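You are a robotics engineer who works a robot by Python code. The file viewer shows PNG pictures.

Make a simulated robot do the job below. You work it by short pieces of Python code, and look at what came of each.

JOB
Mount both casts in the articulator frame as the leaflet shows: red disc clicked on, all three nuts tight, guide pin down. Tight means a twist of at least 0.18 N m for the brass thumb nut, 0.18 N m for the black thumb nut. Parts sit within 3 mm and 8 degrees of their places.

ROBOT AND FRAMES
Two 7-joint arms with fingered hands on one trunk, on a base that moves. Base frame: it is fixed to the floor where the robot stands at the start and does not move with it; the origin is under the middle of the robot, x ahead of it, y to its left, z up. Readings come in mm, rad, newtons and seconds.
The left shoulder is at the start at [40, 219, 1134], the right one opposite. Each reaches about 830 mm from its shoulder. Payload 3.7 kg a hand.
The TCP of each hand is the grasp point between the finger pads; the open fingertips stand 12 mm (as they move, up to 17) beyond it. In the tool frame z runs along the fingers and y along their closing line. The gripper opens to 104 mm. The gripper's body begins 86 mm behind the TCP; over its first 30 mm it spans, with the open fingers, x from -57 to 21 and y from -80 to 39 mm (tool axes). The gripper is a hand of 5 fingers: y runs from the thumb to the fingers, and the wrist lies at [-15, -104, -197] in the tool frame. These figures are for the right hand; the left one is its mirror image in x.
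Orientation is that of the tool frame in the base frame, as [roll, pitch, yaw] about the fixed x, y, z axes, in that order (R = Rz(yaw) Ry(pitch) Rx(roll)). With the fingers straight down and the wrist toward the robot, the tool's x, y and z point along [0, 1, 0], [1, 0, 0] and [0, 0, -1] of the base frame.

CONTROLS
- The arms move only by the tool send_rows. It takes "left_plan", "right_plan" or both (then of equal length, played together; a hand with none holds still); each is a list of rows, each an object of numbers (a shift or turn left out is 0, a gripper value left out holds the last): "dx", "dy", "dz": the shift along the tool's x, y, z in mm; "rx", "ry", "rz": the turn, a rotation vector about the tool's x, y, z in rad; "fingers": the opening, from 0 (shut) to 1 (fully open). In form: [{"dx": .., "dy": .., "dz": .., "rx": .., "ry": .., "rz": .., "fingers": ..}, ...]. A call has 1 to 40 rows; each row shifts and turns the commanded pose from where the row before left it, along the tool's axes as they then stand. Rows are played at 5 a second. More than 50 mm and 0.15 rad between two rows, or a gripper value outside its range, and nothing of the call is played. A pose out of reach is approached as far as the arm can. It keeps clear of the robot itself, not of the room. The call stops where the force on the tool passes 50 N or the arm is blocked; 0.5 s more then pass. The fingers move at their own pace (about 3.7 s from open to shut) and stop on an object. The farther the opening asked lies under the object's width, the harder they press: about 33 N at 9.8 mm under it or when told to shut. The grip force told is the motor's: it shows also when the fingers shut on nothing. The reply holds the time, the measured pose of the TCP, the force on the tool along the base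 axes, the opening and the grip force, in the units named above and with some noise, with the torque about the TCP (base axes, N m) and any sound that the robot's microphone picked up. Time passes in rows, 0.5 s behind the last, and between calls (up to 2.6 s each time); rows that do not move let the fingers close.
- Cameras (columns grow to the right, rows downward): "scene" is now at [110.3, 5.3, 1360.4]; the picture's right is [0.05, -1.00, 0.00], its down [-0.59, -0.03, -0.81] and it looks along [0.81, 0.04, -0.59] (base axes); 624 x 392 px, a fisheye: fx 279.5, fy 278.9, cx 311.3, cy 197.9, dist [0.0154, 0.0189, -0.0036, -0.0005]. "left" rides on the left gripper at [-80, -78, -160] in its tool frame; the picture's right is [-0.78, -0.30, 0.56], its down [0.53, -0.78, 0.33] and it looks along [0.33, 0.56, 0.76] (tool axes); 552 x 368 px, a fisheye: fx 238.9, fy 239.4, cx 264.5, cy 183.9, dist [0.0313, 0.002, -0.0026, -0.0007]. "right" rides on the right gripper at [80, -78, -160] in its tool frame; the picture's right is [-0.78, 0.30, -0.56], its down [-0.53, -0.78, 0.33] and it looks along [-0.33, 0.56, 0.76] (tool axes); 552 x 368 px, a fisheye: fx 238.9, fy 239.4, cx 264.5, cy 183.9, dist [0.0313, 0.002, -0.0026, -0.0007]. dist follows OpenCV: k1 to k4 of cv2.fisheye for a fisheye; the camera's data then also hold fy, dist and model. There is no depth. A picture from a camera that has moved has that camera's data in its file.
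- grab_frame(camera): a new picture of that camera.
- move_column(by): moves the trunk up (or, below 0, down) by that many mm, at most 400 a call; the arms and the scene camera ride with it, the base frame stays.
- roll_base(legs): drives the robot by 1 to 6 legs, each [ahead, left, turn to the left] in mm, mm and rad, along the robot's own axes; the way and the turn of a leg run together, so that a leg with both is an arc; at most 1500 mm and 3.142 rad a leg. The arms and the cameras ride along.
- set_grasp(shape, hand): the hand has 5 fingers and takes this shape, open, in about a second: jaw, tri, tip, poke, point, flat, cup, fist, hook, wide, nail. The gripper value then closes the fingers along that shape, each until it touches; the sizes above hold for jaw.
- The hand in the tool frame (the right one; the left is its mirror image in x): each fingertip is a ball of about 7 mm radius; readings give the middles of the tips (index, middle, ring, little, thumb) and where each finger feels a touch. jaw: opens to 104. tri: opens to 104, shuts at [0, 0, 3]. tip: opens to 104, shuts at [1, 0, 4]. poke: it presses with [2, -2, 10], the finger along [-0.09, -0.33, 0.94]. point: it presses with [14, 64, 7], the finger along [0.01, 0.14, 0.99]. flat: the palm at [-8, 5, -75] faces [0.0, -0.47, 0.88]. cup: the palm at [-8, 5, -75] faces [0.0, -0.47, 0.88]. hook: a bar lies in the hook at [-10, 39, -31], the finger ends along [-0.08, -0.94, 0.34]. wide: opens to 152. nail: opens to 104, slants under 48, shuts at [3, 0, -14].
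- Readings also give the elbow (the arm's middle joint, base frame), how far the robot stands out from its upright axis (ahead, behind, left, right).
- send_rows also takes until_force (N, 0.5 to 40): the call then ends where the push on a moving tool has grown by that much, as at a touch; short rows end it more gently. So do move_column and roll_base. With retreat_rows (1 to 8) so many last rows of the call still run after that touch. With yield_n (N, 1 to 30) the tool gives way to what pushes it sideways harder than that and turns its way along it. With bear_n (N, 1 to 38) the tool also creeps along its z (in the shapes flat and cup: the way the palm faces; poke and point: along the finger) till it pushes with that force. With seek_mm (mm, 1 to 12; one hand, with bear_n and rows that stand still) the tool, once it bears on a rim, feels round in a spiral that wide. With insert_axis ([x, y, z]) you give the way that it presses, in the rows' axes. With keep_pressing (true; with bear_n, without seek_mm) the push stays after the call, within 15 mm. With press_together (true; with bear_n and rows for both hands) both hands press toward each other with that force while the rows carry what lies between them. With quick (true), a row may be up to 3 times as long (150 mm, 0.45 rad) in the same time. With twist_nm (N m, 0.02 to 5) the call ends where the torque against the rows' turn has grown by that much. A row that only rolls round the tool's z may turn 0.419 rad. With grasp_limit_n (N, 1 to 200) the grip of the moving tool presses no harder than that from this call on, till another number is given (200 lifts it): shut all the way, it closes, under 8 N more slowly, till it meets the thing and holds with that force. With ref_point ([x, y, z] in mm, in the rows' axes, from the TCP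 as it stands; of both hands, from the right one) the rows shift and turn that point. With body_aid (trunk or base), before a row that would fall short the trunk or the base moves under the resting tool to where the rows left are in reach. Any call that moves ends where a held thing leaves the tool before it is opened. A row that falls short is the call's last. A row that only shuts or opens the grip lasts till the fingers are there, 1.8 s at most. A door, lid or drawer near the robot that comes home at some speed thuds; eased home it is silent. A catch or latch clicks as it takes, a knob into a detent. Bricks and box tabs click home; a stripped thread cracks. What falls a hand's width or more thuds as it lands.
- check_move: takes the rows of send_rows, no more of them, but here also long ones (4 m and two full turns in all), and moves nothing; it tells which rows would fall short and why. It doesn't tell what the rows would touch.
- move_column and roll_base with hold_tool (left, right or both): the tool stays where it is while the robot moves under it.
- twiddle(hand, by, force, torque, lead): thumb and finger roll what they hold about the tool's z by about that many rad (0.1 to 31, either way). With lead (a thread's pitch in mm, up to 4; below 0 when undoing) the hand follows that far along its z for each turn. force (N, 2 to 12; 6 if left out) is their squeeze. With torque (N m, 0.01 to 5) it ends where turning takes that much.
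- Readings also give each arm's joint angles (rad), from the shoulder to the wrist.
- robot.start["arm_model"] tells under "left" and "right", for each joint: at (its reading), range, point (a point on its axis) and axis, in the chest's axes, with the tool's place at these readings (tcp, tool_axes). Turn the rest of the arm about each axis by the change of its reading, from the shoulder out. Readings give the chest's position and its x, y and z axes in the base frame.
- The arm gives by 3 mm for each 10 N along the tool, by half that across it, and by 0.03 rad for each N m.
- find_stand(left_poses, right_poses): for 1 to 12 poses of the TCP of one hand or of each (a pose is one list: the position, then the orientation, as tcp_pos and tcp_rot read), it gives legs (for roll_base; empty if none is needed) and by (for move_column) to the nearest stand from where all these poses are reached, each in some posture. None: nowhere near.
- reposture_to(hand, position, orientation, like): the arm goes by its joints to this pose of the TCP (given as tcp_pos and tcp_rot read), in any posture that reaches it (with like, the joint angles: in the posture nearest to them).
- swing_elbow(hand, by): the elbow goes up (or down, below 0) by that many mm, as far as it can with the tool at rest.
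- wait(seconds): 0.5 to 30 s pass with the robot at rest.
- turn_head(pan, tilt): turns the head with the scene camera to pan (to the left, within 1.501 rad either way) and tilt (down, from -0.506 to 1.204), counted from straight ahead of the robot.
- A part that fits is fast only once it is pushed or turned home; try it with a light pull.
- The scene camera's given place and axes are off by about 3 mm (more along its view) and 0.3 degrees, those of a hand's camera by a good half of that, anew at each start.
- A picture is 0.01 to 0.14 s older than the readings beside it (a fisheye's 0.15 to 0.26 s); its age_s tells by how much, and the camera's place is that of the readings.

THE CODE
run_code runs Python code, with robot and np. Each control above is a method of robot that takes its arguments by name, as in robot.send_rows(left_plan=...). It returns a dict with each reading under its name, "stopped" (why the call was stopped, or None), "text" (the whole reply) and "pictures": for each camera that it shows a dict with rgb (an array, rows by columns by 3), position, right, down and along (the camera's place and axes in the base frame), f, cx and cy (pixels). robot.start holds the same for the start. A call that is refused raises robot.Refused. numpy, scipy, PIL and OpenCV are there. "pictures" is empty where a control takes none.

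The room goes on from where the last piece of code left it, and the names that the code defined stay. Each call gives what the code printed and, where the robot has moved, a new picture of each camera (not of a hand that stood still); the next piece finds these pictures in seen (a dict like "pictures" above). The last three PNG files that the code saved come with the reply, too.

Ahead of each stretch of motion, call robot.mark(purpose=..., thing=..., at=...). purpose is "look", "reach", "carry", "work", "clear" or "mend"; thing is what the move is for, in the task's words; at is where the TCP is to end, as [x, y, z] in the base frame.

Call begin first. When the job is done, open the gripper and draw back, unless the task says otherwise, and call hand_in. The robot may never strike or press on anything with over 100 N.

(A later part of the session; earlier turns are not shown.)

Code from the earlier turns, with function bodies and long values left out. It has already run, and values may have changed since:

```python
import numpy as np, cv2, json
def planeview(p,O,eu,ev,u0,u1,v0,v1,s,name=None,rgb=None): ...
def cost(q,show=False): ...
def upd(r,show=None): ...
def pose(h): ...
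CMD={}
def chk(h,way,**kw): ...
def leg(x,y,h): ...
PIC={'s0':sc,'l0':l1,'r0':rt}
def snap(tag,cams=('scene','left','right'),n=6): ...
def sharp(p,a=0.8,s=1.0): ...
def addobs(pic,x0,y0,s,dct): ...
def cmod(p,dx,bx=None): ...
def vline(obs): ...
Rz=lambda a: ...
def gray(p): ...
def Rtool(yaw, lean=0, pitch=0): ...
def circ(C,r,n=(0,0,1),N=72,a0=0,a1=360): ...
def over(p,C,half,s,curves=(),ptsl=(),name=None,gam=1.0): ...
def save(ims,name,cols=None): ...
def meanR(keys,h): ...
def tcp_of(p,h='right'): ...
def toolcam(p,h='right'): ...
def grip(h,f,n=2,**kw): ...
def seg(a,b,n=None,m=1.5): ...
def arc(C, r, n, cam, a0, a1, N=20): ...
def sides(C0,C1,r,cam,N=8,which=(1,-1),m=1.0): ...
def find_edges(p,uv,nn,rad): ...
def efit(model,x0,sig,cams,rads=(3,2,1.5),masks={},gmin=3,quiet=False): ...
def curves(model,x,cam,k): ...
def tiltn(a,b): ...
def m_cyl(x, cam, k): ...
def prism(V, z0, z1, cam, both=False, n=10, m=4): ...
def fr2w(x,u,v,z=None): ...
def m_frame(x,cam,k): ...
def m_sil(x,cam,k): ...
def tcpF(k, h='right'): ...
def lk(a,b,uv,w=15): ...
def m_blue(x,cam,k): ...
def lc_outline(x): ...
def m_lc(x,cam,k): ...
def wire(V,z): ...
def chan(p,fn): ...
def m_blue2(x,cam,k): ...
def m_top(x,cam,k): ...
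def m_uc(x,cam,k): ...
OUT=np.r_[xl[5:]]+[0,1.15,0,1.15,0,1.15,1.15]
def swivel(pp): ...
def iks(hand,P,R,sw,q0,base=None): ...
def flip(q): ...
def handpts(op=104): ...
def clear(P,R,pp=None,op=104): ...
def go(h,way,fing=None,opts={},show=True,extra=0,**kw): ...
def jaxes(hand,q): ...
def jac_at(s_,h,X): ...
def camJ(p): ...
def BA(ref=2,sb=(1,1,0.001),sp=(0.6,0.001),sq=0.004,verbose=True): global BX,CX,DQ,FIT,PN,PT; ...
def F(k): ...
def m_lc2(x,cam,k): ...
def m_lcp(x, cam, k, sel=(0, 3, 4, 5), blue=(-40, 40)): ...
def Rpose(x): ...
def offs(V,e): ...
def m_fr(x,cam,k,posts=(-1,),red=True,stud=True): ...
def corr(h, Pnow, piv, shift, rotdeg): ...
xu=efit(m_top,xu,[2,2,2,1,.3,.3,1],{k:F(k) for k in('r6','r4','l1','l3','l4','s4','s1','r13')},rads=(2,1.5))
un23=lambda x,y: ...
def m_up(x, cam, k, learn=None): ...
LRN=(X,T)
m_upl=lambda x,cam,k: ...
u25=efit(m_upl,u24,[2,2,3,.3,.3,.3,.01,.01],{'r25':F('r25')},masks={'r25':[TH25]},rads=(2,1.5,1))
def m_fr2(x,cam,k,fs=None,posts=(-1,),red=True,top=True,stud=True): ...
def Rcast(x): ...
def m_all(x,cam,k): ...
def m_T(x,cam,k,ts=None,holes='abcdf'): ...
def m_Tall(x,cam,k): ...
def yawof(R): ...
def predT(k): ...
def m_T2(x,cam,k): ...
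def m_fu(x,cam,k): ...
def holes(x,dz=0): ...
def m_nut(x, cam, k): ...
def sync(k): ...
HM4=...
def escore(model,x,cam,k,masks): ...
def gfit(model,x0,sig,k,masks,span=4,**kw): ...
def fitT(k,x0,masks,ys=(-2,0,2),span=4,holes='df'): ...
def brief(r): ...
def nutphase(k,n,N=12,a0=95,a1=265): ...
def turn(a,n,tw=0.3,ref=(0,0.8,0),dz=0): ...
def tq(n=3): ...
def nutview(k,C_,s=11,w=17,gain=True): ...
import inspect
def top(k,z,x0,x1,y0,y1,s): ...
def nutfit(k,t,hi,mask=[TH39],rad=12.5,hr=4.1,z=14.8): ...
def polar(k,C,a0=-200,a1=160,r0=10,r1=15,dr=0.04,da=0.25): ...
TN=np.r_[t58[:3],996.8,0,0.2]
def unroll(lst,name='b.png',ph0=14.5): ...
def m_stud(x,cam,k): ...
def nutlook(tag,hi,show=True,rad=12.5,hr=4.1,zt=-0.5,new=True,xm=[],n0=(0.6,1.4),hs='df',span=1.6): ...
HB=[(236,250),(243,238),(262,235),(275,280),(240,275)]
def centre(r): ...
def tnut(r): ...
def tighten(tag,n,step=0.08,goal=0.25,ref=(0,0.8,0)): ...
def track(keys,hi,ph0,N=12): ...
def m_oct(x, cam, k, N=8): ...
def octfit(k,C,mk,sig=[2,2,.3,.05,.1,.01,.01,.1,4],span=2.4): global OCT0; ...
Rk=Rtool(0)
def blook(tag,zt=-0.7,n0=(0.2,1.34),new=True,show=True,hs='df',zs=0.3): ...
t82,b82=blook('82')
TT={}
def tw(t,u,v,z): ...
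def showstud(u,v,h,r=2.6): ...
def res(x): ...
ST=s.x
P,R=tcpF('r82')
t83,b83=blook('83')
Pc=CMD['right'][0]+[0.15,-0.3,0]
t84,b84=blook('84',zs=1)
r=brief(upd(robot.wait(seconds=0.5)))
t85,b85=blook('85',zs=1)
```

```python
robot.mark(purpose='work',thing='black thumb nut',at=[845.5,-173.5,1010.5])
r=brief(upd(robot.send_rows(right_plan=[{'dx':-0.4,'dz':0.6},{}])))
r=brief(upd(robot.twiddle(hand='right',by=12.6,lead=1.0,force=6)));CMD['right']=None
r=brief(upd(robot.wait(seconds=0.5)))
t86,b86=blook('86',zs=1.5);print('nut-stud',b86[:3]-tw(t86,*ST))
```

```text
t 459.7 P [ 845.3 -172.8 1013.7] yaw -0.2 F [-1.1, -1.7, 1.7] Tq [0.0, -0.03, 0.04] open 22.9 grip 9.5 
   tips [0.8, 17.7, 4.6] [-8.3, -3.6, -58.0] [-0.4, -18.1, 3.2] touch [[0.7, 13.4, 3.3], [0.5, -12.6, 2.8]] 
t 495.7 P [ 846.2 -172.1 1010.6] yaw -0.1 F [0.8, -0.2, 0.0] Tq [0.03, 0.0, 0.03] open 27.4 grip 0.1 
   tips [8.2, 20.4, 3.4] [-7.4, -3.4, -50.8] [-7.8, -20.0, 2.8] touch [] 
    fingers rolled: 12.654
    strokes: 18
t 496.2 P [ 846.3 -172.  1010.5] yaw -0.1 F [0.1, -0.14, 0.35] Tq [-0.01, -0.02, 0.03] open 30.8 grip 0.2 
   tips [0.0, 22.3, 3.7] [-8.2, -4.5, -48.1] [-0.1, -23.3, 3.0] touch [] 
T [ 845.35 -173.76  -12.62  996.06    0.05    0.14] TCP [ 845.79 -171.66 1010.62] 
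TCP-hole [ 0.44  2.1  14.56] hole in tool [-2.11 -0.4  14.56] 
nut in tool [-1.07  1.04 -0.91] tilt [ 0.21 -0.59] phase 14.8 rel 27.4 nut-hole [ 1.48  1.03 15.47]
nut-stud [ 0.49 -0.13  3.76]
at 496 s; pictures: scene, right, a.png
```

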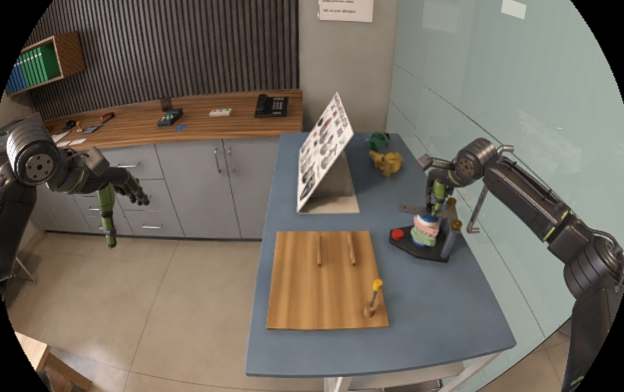

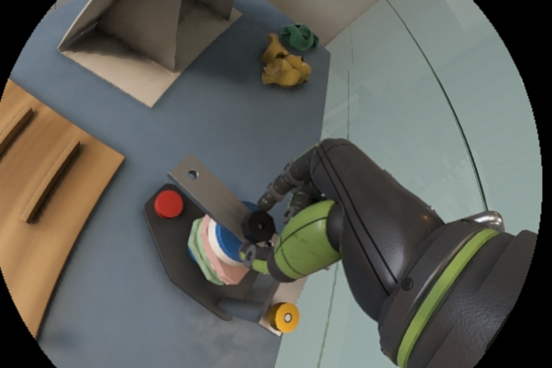

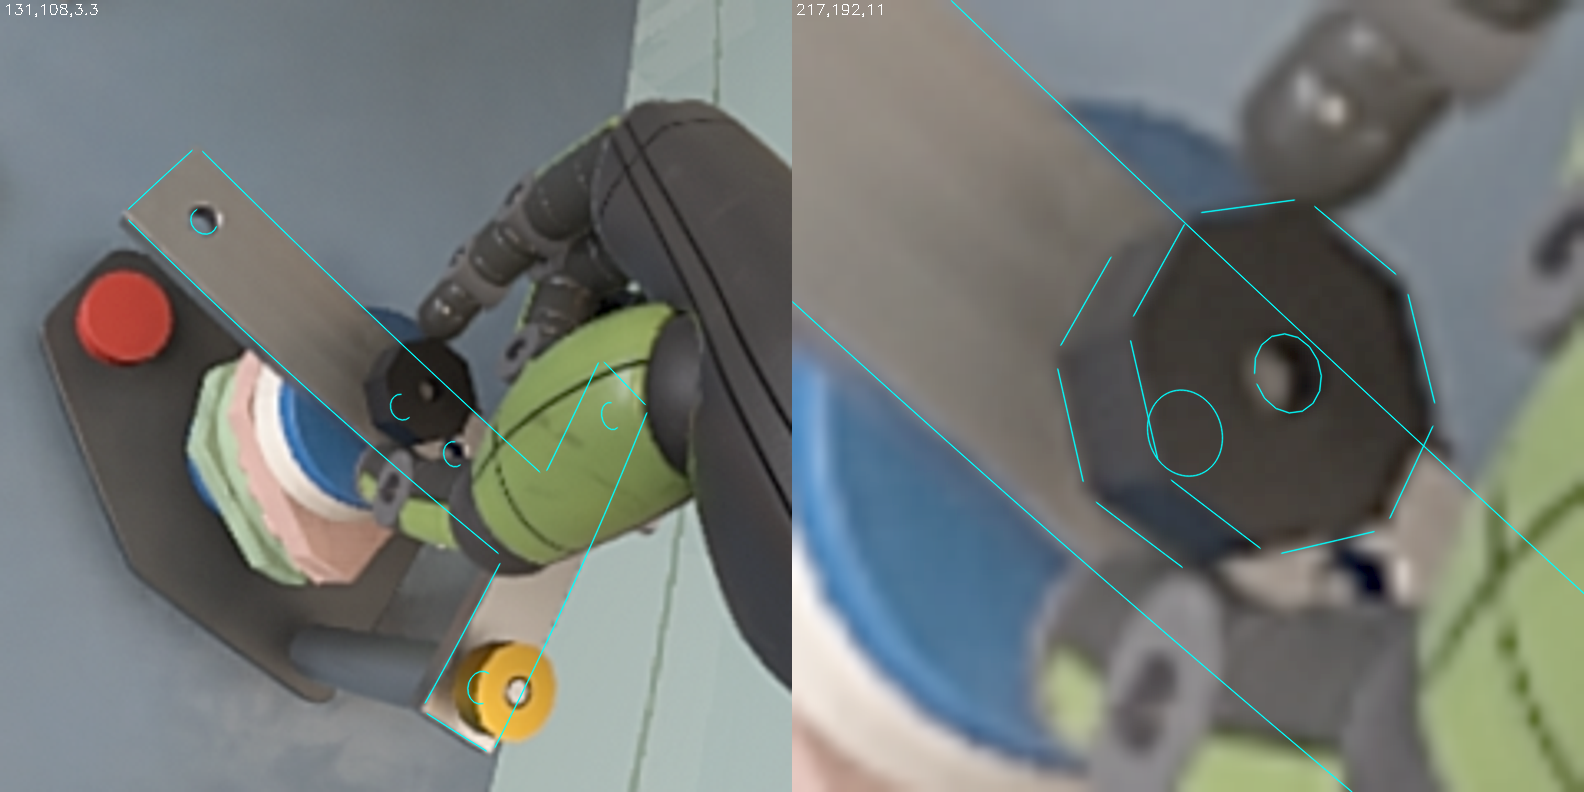

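```python
r=brief(upd(robot.send_rows(right_plan=[{'dx':-1.2,'dy':-0.1,'dz':0.9}])))
r=brief(upd(robot.twiddle(hand='right',by=8,force=7)));CMD['right']=None
r=brief(upd(robot.wait(seconds=0.5)))
t87,b87=blook('87',zs=1.5);print('nut-stud',b87[:3]-tw(t87,*ST))
```

```text
t 496.7 P [ 846.5 -172.9 1010.2] yaw -0.1 F [-1.0, -0.3, -0.1] Tq [0.01, 0.01, 0.02] open 30.9 grip 0.0 
   tips [0.0, 22.3, 3.7] [-8.2, -4.5, -48.1] [-0.1, -23.3, 3.0] touch [] 
t 511.9 P [ 846.1 -172.9 1009.8] yaw -0.1 F [-0.62, 0.0, 0.03] Tq [-0.02, -0.02, 0.02] open 33.3 grip 0.0 
   tips [0.5, 23.6, 3.9] [-7.8, -2.8, -51.9] [0.7, -22.4, 3.6] touch [] it turns too hard, or the strokes slip, at about 0.19 N m
    fingers rolled: 4.084
    strokes: 6
t 512.4 P [ 846.1 -172.9 1009.9] yaw -0.1 F [-0.11, 0.17, -0.06] Tq [0.0, 0.01, 0.01] open 33.9 grip 0.0 
   tips [0.5, 23.6, 3.9] [-9.3, -3.7, -48.4] [-0.3, -23.7, 2.5] touch [] 
T [ 845.92 -174.78  -12.48  996.22    0.13    0.16] TCP [ 846.33 -173.94 1009.18] 
TCP-hole [ 0.41  0.84 12.96] hole in tool [-0.85 -0.38 12.96] 
nut in tool [-0.05  1.26 -1.48] tilt [-0.89 -0.8 ] phase 0.5 rel 13.0 nut-hole [ 1.67  0.79 14.43]
nut-stud [ 0.66 -0.37  2.72]
at 512 s; pictures: scene, right, a.png
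```

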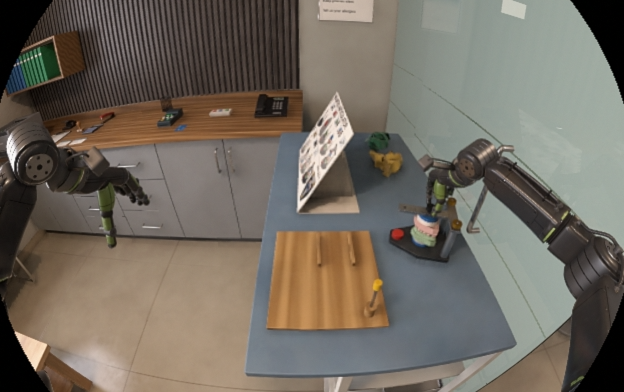

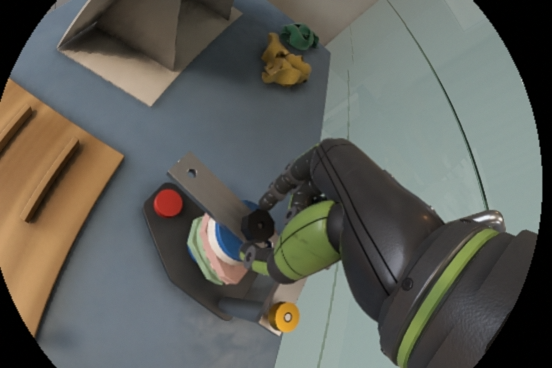

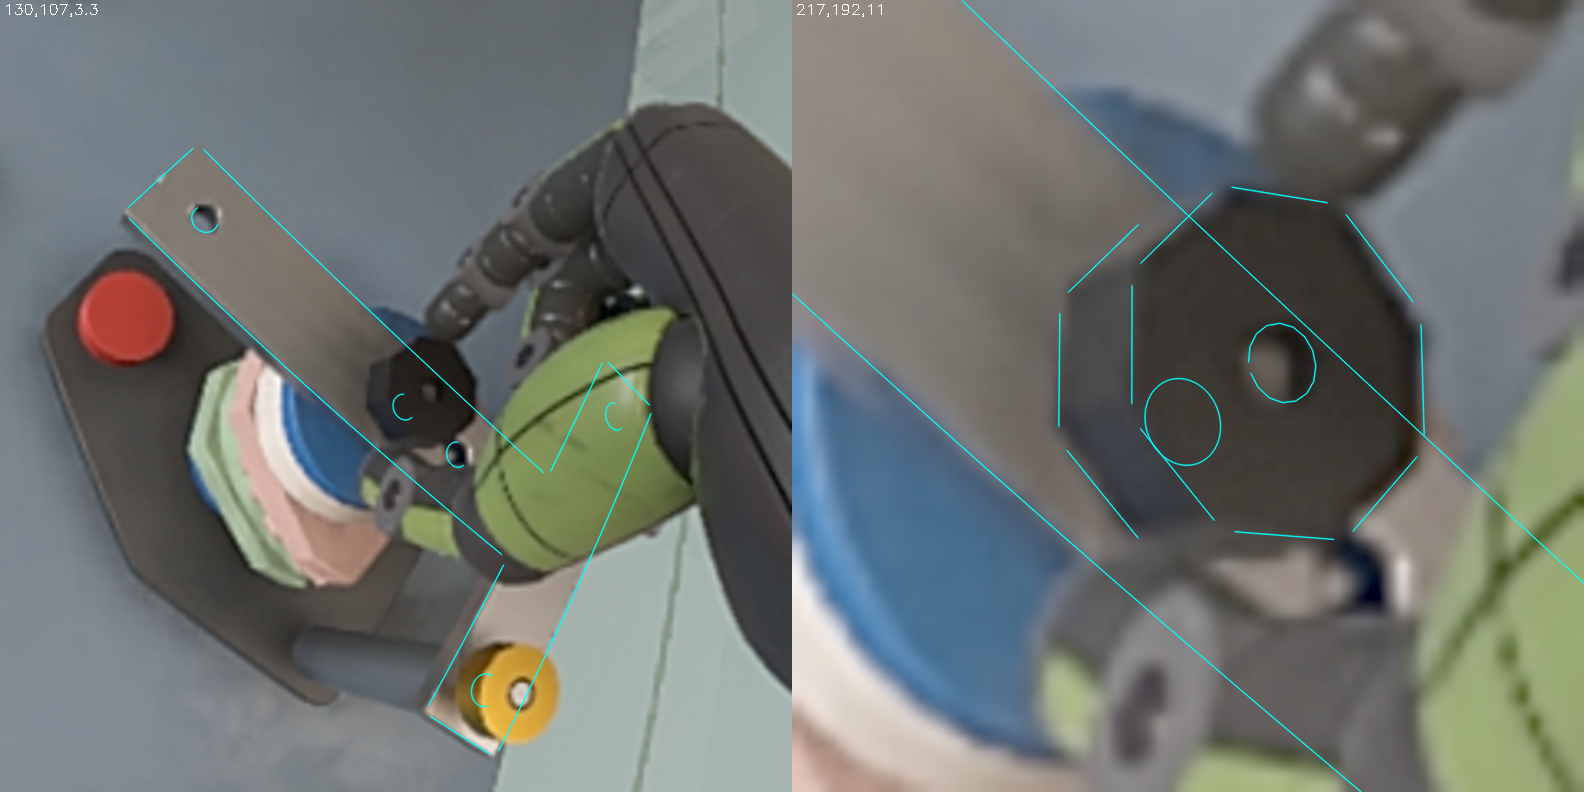

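```python
r=brief(upd(robot.send_rows(right_plan=[{'rz':0.06},{'rz':0.11},{'rz':0.11},{'rz':0.08},{'rz':0.04},{'fingers':0.12},{},{},{}],ref_point=[0,0,0],grasp_limit_n=16)))
t88,b88=blook('88',zt=-1.5,zs=0.5)
def tighten2(tag,n,step=0.06,goal=0.235):
    last=0
    for i in range(n):
        r=upd(robot.send_rows(right_plan=[{'rz':step/2}]*2+[{},{}],twist_nm=0.3))
        P,R=pose('right');Ft=R.T@np.array(r.get('right_mean force',r['right_wrist_force']));T=r['right_torque'][2];snap(f'{tag}_{i}',('right',),n=4);ft=r['right_fingertips']
        print(i,'yaw',round(np.degrees(r['right_tcp_rot'][2])-90,1),'Tz',T,'Ftool',Ft,'grip',r['right_grasp_force'],'tips',ft[0],ft[4],'touch',[t for t in r.get('right_touch',[]) if t],r['stopped'] or '',r.get('heard',''))
        if r['stopped'] or np.hypot(*Ft[:2])>4.5 or (T+last)/2>goal or T>0.27 or abs(ft[0][0])>4.5 or abs(ft[4][0])>4.5 or ft[4][2]<0.3: break
        last=T
```

```text
t 515.3 P [ 846.2 -173.2 1009.8] yaw -22.8 F [-0.4, -0.96, 0.16] Tq [-0.02, -0.03, -0.07] open 22.7 grip 16.0 
   tips [2.9, 16.8, 3.6] [-8.0, -3.9, -55.9] [1.3, -17.7, 3.0] touch [[2.0, 13.2, 4.9], [0.3, -12.4, 3.2]] 
T [ 847.05 -173.91  -12.71  995.86    0.21    0.31] TCP [ 847.26 -173.56 1009.02] 
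TCP-hole [ 0.21  0.35 13.16] hole in tool [-0.42 -0.05 13.16] 
nut in tool [ 0.48  0.83 -1.52] tilt [-1.19 -0.27] phase 40.1 rel 7.8 nut-hole [ 1.16  0.46 14.68]
at 515 s; pictures: scene, right, a.png
```

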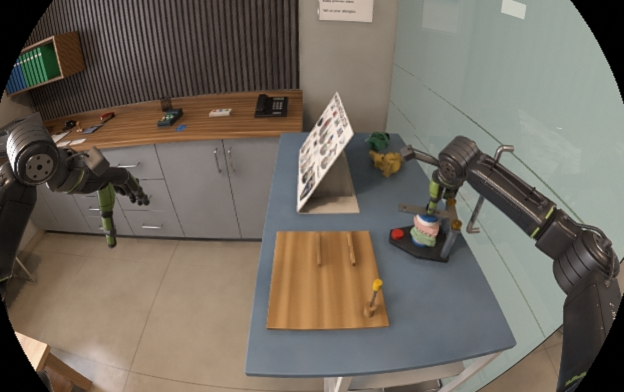

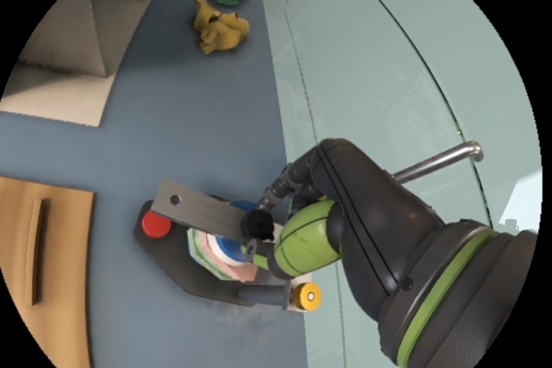

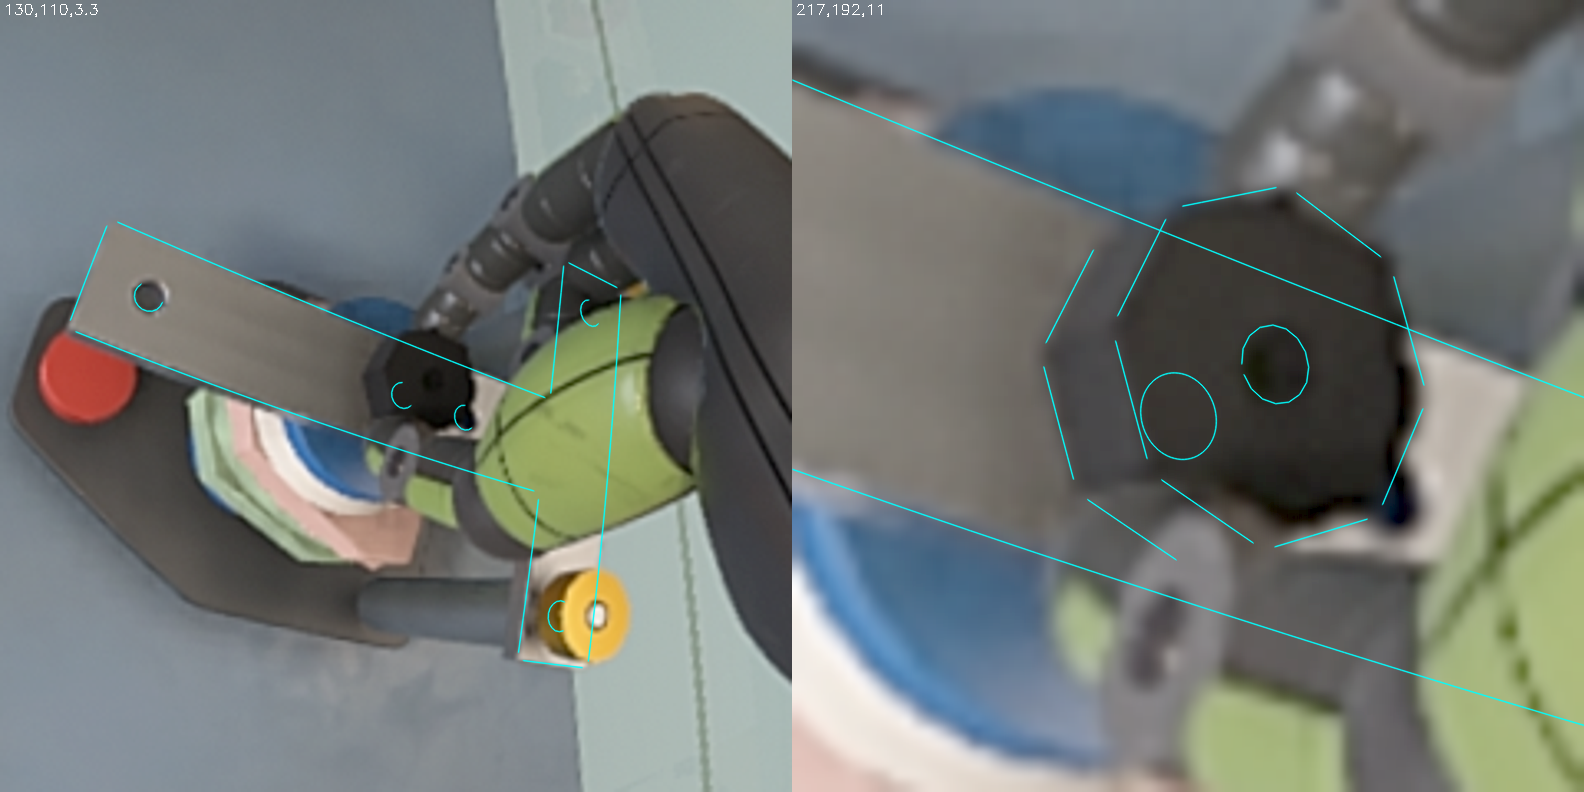

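```python
tighten2('89',7)
for k in [k for k in PIC if k.startswith('r89_')]:
    blook(k[1:],zt=-1.5,zs=0.5,new=False)
```

```text
0 yaw -26.5 Tz -0.03 Ftool [-1.16 -0.31 -0.38] grip 15.7 tips [2.9, 16.8, 3.6] [0.4, -18.0, 3.1] touch [[2.0, 13.9, 4.0], [0.3, -13.0, 2.4]]  
1 yaw -29.6 Tz 0.0 Ftool [-1.15  0.41 -0.4 ] grip 16.3 tips [2.9, 16.8, 3.6] [-1.2, -18.8, 2.5] touch [[2.5, 12.7, 4.4], [-1.0, -12.5, 2.8]]  
2 yaw -32.7 Tz 0.16 Ftool [ 1.23 -0.6   0.01] grip 15.7 tips [0.8, 17.3, 3.4] [-1.2, -18.8, 2.5] touch [[0.3, 12.8, 4.5], [-0.2, -13.1, 2.2]]  
3 yaw -36.1 Tz 0.22 Ftool [2.46 0.4  0.13] grip 16.2 tips [0.8, 17.3, 3.4] [-0.2, -18.3, 1.6] touch [[0.5, 13.1, 3.8], [0.2, -12.8, 2.2]]  
4 yaw -39.8 Tz 0.24 Ftool [ 1.91  1.86 -0.21] grip 15.8 tips [0.8, 17.3, 3.4] [-1.1, -18.2, 2.3] touch [[0.0, 12.3, 4.5], [-0.6, -13.2, 1.4]]  
5 yaw -43.2 Tz 0.26 Ftool [1.9  1.18 0.1 ] grip 16.1 tips [1.0, 16.8, 3.9] [-1.1, -18.2, 2.3] touch [[0.2, 13.0, 3.6], [0.3, -12.5, 2.3]]  
T [ 847.13 -174.22  -12.44  996.58    0.19    0.32] TCP [ 847.67 -173.41 1009.57] 
TCP-hole [ 0.54  0.81 12.99] hole in tool [-0.97 -0.13 12.99] 
nut in tool [ 0.02  0.83 -1.54] tilt [-0.17 -0.66] phase 37.6 rel 5.0 nut-hole [ 1.3   0.46 14.53]
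T [ 846.27 -174.51  -12.32  996.8     0.06    0.23] TCP [ 846.9  -173.39 1009.54] 
TCP-hole [ 0.64  1.11 12.74] hole in tool [-1.26 -0.   12.75] 
nut in tool [-0.34  1.14 -1.5 ] tilt [ 0.5  -0.51] phase 35.8 rel 3.2 nut-hole [ 1.46  0.25 14.25]
T [ 844.61 -174.97  -12.55  996.4     0.01    0.24] TCP [ 845.39 -173.54 1010.15] 
TCP-hole [ 0.78  1.42 13.75] hole in tool [-1.6   0.08 13.75] 
nut in tool [-0.68  0.91 -1.48] tilt [ 0.71 -0.76] phase 35.7 rel 3.3 nut-hole [ 1.19  0.36 15.23]
T [ 846.9  -174.09  -12.75  996.36   -0.15    0.09] TCP [ 847.16 -173.69 1010.  ] 
TCP-hole [ 0.26  0.4  13.64] hole in tool [-0.48  0.   13.64] 
nut in tool [ 0.5   0.95 -1.49] tilt [ 0.47 -1.02] phase 36.5 rel 4.3 nut-hole [ 1.32  0.24 15.13]
T [ 846.4  -174.07  -12.36  997.43   -0.      0.17] TCP [ 846.41 -173.69 1009.52] 
TCP-hole [ 0.01  0.37 12.09] hole in tool [-0.29  0.2  12.09] 
nut in tool [ 0.71  1.43 -1.49] tilt [ 0.62 -0.73] phase 32.5 rel 44.9 nut-hole [ 1.56  0.01 13.59]
T [ 846.42 -174.55  -12.6   996.48    0.01    0.2 ] TCP [ 846.65 -174.15 1009.54] 
TCP-hole [ 0.24  0.4  13.06] hole in tool [-0.46  0.1  13.06] 
nut in tool [ 0.43  1.29 -1.41] tilt [ 0.73 -1.05] phase 31.9 rel 44.5 nut-hole [ 1.47 -0.16 14.47]
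at 521 s; pictures: scene, right, a.png
```

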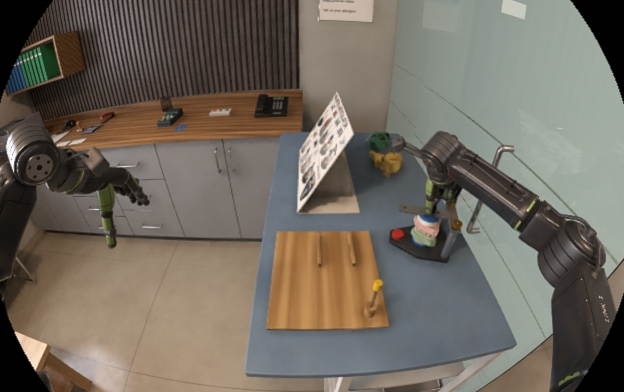

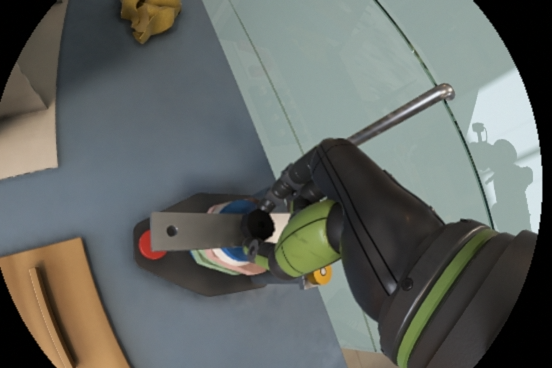

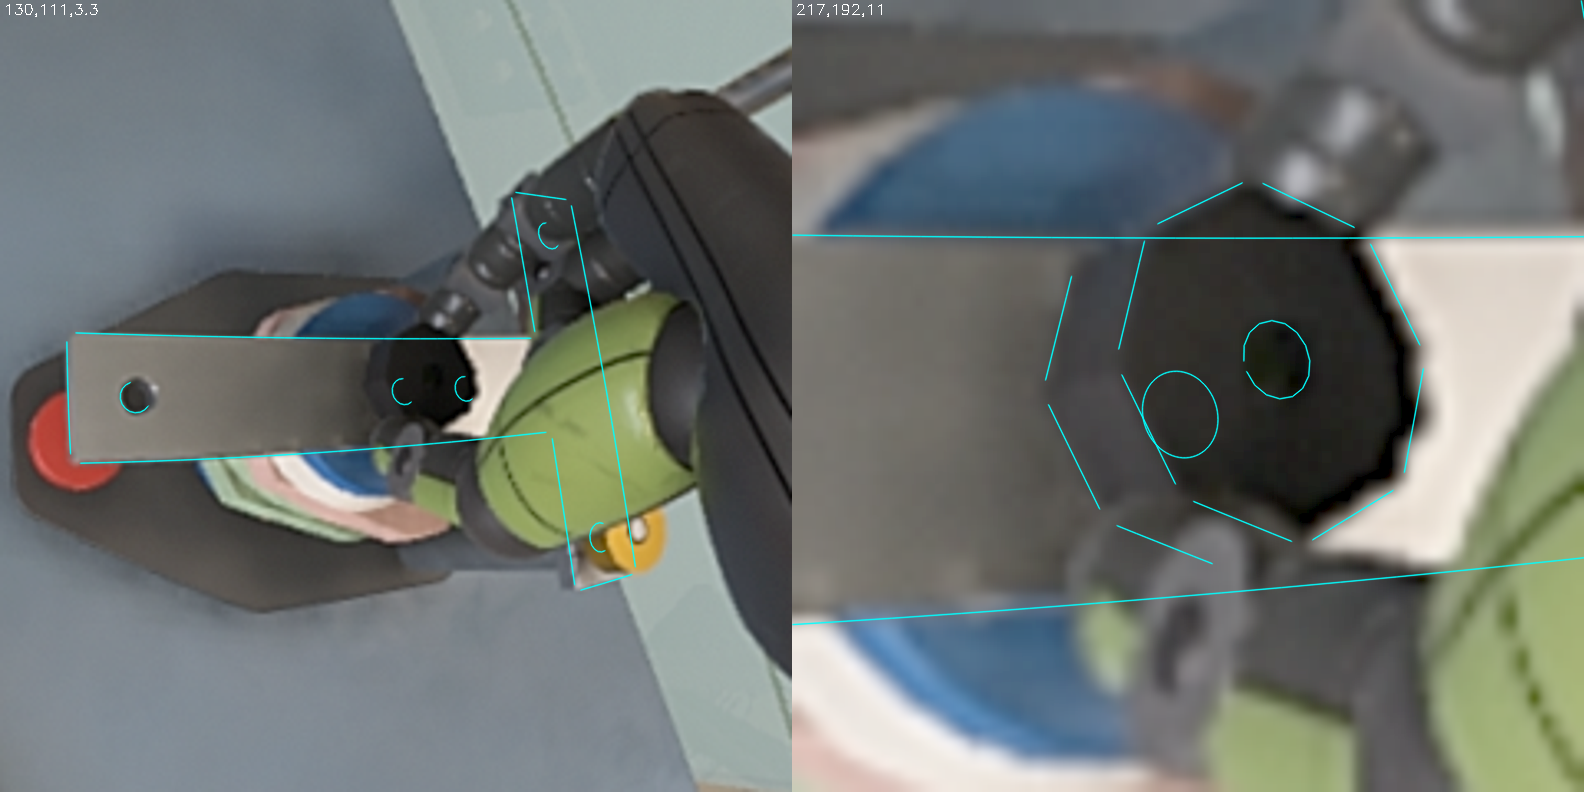

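```python
snap('90',('right','scene'))
save([over(F(k),np.r_[846,-174,960],95,4.6,[],gam=0.8) for k in('r82','r87','r88','r89_1','r89_3','r90')],'a.png',3)
save([over(F(k),np.r_[846,-170,950],45,10,[],gam=0.8) for k in('s55','s90')],'b.png')
```

```text
at 521 s; pictures: b.png
```

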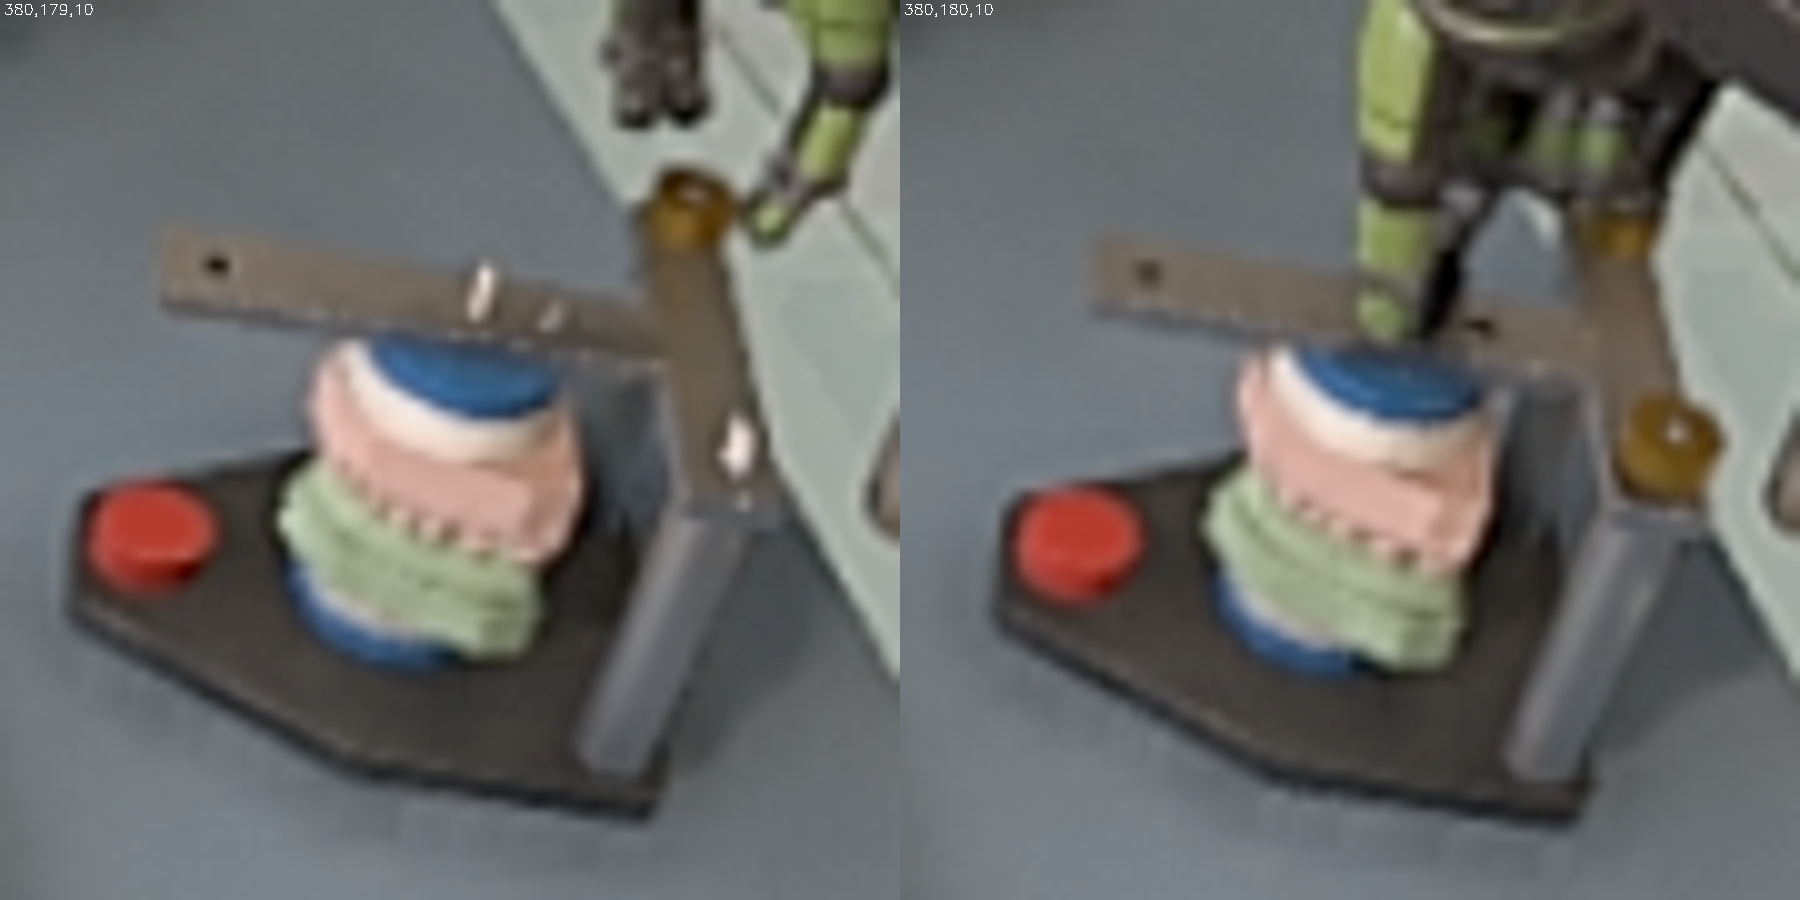

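```python
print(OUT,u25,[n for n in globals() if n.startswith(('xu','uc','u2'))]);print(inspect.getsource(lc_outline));print(xu)
try: print(xuc)
except Exception as e: print(e)
print(LRN[0][::6])
HN=[(236,225),(240,210),(258,204),(275,212),(278,240),(250,245)]
for k in('r85','r86','r87','r88','r89_0','r89_1','r89_2','r89_3','r89_4','r90'): TT[k]=fitT(k,TN,[HM4,HB,HN],ys=(0,))
def topT(k,z,s=4.4,w=50):
    t=TT[k];Rt=Rcast(t);return planeview(F(k),tw(t,0,0,z),Rt[:,0],Rt[:,1],-w,w,-w,w,s,rgb=sharp(F(k)))
save([topT(k,-28) for k in('r72','r78','r85','r86','r87','r88','r89_2','r90')],'a.png',4)
```

```text
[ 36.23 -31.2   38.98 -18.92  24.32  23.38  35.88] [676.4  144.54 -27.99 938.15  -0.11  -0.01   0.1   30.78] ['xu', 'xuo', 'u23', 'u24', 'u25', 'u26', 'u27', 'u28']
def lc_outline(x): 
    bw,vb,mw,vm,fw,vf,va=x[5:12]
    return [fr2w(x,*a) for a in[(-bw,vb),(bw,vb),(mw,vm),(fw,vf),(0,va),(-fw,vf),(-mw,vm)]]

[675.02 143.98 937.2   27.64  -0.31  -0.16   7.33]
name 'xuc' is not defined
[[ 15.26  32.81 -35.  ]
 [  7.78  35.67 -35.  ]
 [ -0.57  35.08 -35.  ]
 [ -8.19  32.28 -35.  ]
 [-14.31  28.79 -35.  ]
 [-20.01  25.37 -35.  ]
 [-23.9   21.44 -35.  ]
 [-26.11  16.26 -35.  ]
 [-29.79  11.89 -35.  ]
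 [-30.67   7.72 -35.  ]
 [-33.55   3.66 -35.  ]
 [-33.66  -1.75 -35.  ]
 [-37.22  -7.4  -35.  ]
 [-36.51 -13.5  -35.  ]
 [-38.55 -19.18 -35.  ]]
at 521 s; pictures: a.png
```

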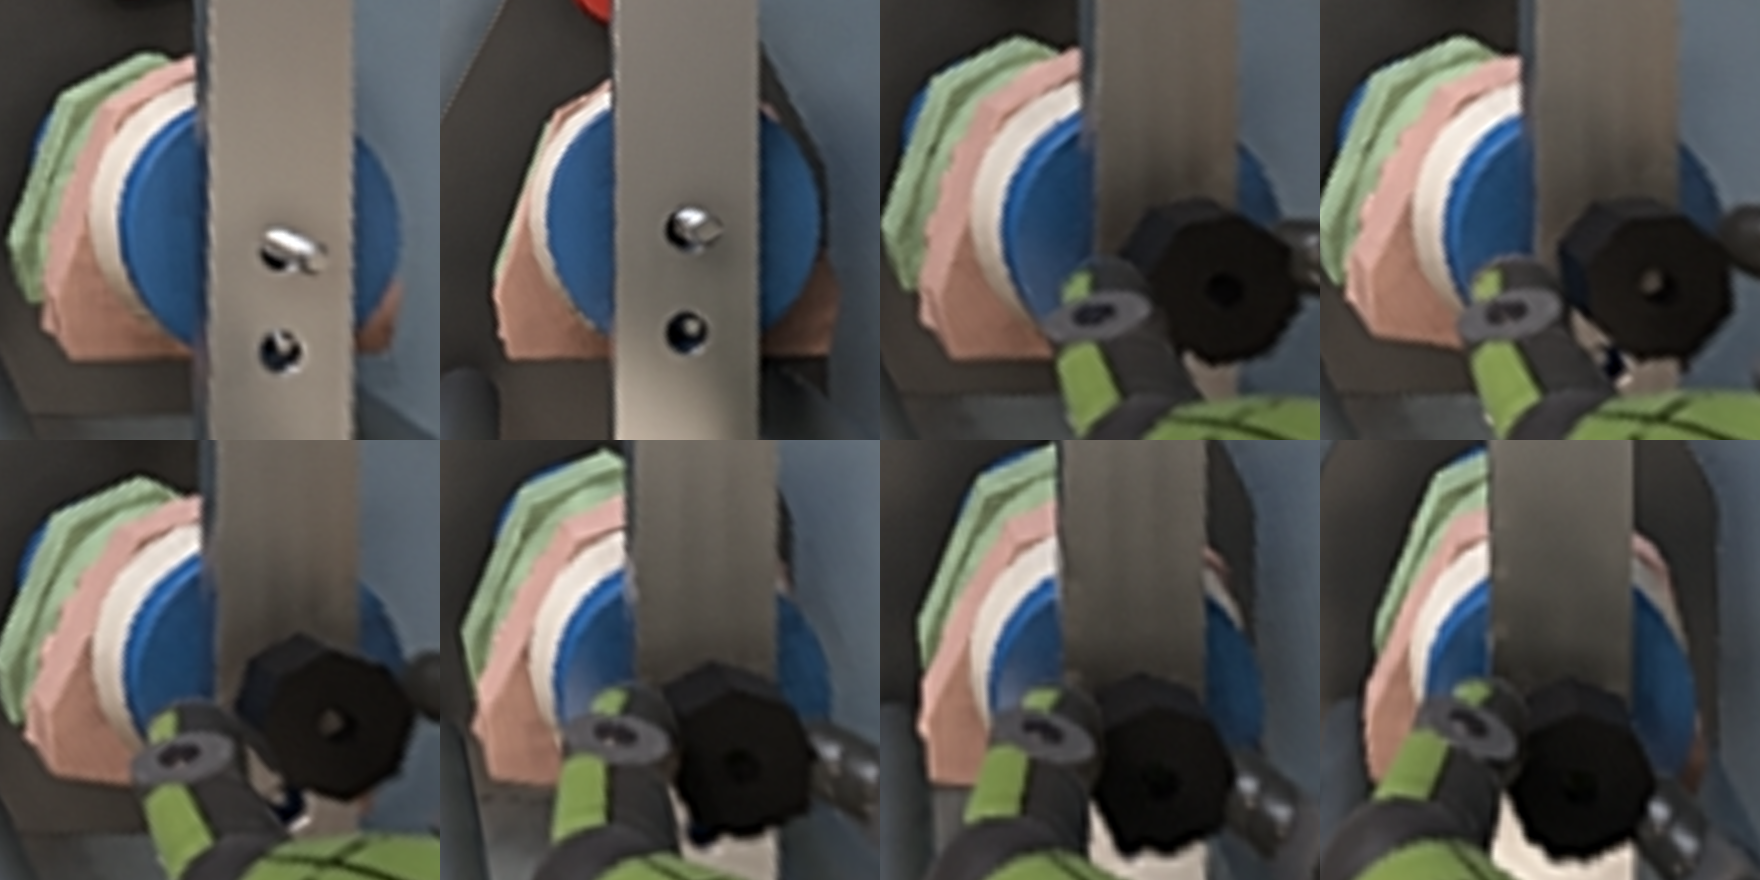

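```python
def pinkedges(k,z=-28,s=8,w=50):
    t=TT[k];Rt=Rcast(t);im=planeview(F(k),tw(t,0,0,z),Rt[:,0],Rt[:,1],-w,w,-w,w,s,rgb=F(k)['rgbf'].astype(np.float32))
    L=cv2.GaussianBlur(im[...,0]*0.6+im[...,1]*0.4,(0,0),2);pk=cv2.GaussianBlur((im[...,0]-im[...,1])/(im[...,0]+10),(0,0),2);pts=[]
    for u in np.arange(-38,38,1.0):
        c=int((u+w)*s);r0,r1=int((w+22)*s),int((w+40)*s);g=-np.gradient(L[r0:r1,c]);j=g.argmax()
        if g[j]>2.5 and 0<j<len(g)-1 and pk[r0+j-14,c]>0.2 and L[r0+j-14,c]>70 and pk[r0+j+14,c]<0.22: pts.append((u,w-(r0+j+0.5*(g[j-1]-g[j+1])/(g[j-1]-2*g[j]+g[j+1]))/s))
    pts=np.array(pts)
    if len(pts)<6: return None
    best=None
    for i in range(len(pts)):
        for j in range(i+4,len(pts)):
            c=np.polyfit(pts[[i,j],0],pts[[i,j],1],1);m=np.abs(np.polyval(c,pts[:,0])-pts[:,1])<0.35
            if abs(c[0])<0.3 and(best is None or m.sum()>best.sum()): best=m
    if best is None: return None
    c=np.polyfit(pts[best,0],pts[best,1],1);return round(np.degrees(np.arctan(c[0])),1),'v at u=-29',round(np.polyval(c,-29),2),int(best.sum()),pts[best,0].min(),pts[best,0].max()
for k in('r57','r66','r68','r72','r73','r74','r78','r82','r85','r86','r87','r88','r89_0','r89_1','r89_2','r89_3','r89_4','r90'): print(k,pinkedges(k))
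save([topT(k,-28,s=6)[100:,:330] for k in('r85','r87','r88','r89_1','r89_2','r89_3','r89_4','r90')],'a.png',4)
```

```text
r57 (np.float64(1.0), 'v at u=-29', np.float64(-32.7), 11, np.float64(-34.0), np.float64(-24.0))
r66 (np.float64(1.6), 'v at u=-29', np.float64(-31.74), 29, np.float64(-33.0), np.float64(-4.0))
r68 (np.float64(1.5), 'v at u=-29', np.float64(-31.19), 26, np.float64(-33.0), np.float64(-8.0))
r72 (np.float64(2.9), 'v at u=-29', np.float64(-31.7), 19, np.float64(-33.0), np.float64(-9.0))
r73 (np.float64(1.2), 'v at u=-29', np.float64(-31.36), 24, np.float64(-34.0), np.float64(-11.0))
r74 (np.float64(1.3), 'v at u=-29', np.float64(-31.33), 25, np.float64(-34.0), np.float64(-10.0))
r78 (np.float64(0.7), 'v at u=-29', np.float64(-31.26), 22, np.float64(-34.0), np.float64(37.0))
r82 (np.float64(1.8), 'v at u=-29', np.float64(-31.1), 16, np.float64(-32.0), np.float64(-17.0))
r85 (np.float64(0.3), 'v at u=-29', np.float64(-31.25), 23, np.float64(-34.0), np.float64(-12.0))
r86 (np.float64(-8.0), 'v at u=-29', np.float64(-27.25), 19, np.float64(-38.0), np.float64(-20.0))
r87 (np.float64(-7.6), 'v at u=-29', np.float64(-27.16), 16, np.float64(-37.0), np.float64(-22.0))
r88 (np.float64(-5.9), 'v at u=-29', np.float64(-27.87), 13, np.float64(-37.0), np.float64(-25.0))
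r89_0 (np.float64(-9.5), 'v at u=-29', np.float64(-28.14), 9, np.float64(-37.0), np.float64(-27.0))
r89_1 (np.float64(-8.3), 'v at u=-29', np.float64(-28.06), 9, np.float64(-37.0), np.float64(-29.0))
r89_2 (np.float64(-3.8), 'v at u=-29', np.float64(-28.22), 8, np.float64(-37.0), np.float64(-30.0))
r89_3 None
r89_4 None
r90 None
at 521 s; pictures: a.png
```

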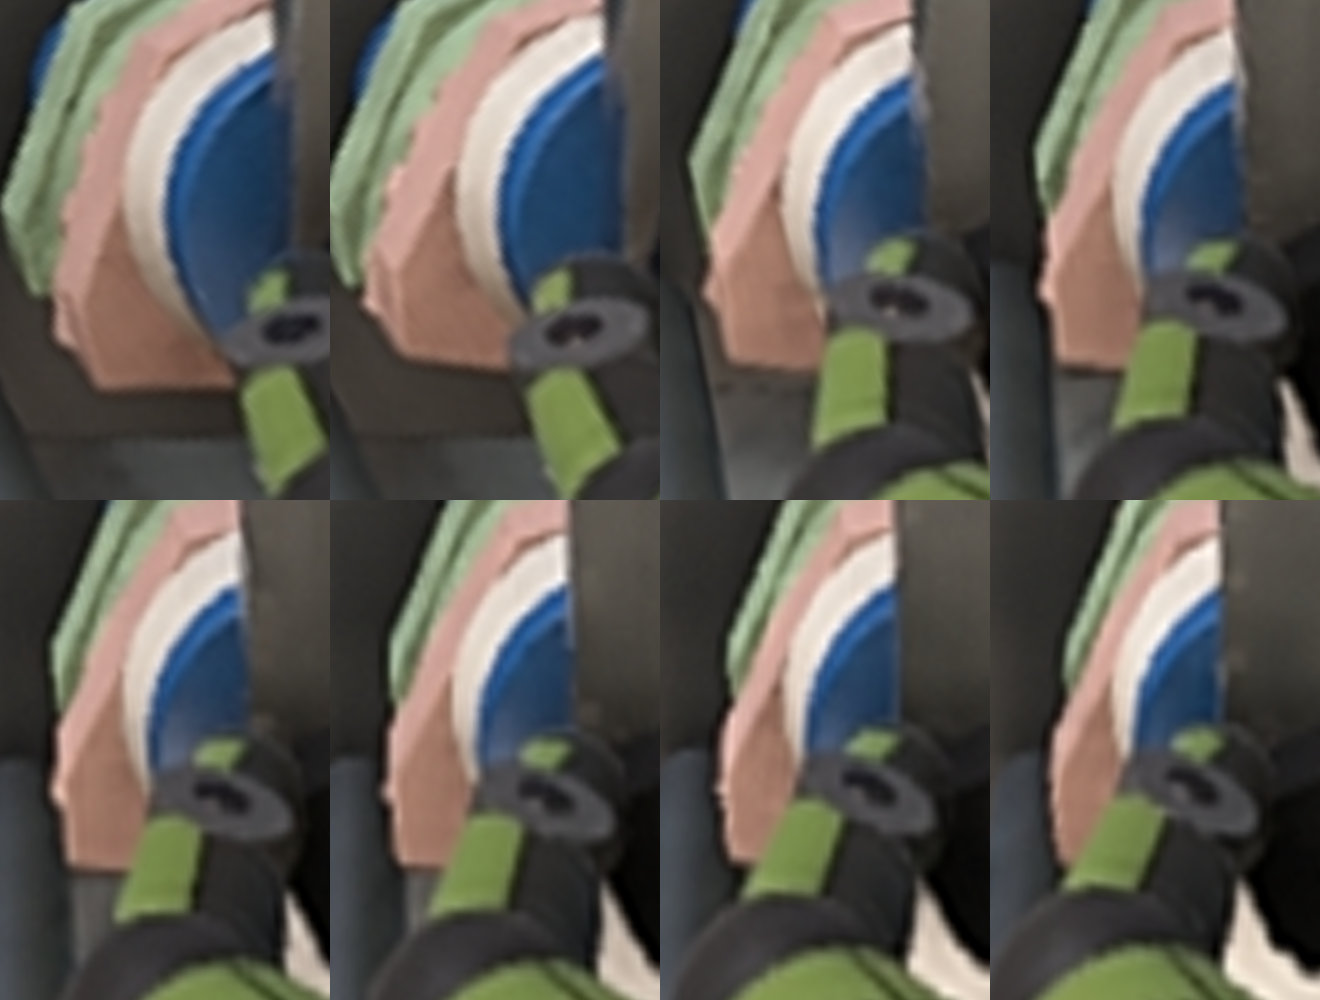

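```python
robot.mark(purpose='reach',thing='pink upper cast',at=[846.5,-173.5,1010])
r=brief(upd(robot.send_rows(right_plan=[{'fingers':0.34},{'rz':-0.05,'fingers':0.7},{'rz':-0.09},{'rz':-0.1},{'rz':-0.1},{'rz':-0.08},{'rz':-0.04},{},{},{}])))
t91,b91=blook('91',zt=-1.5,zs=0.5);TT['r91']=t91;print(pinkedges('r91'))
save([topT('r91',-28,s=9)],'b.png')
```

```text
t 524.8 P [ 846.6 -172.  1009.3] yaw -17.3 F [0.34, 0.21, 0.02] Tq [0.01, 0.02, 0.0] open 71.4 grip 0.0 
   tips [-0.4, 42.3, 3.1] [-8.2, -3.6, -47.0] [0.1, -45.1, 2.9] touch [] 
T [ 845.91 -172.38  -12.71  995.43    0.09    0.19] TCP [ 845.24 -173.43 1009.14] 
TCP-hole [-0.66 -1.05 13.72] hole in tool [ 1.22  0.34 13.71] 
nut in tool [ 2.06  1.24 -1.79] tilt [-0.18 -0.4 ] phase 37.8 rel 5.5 nut-hole [ 1.14  0.55 15.49]
None
at 525 s; pictures: scene, right, a.png, b.png
```

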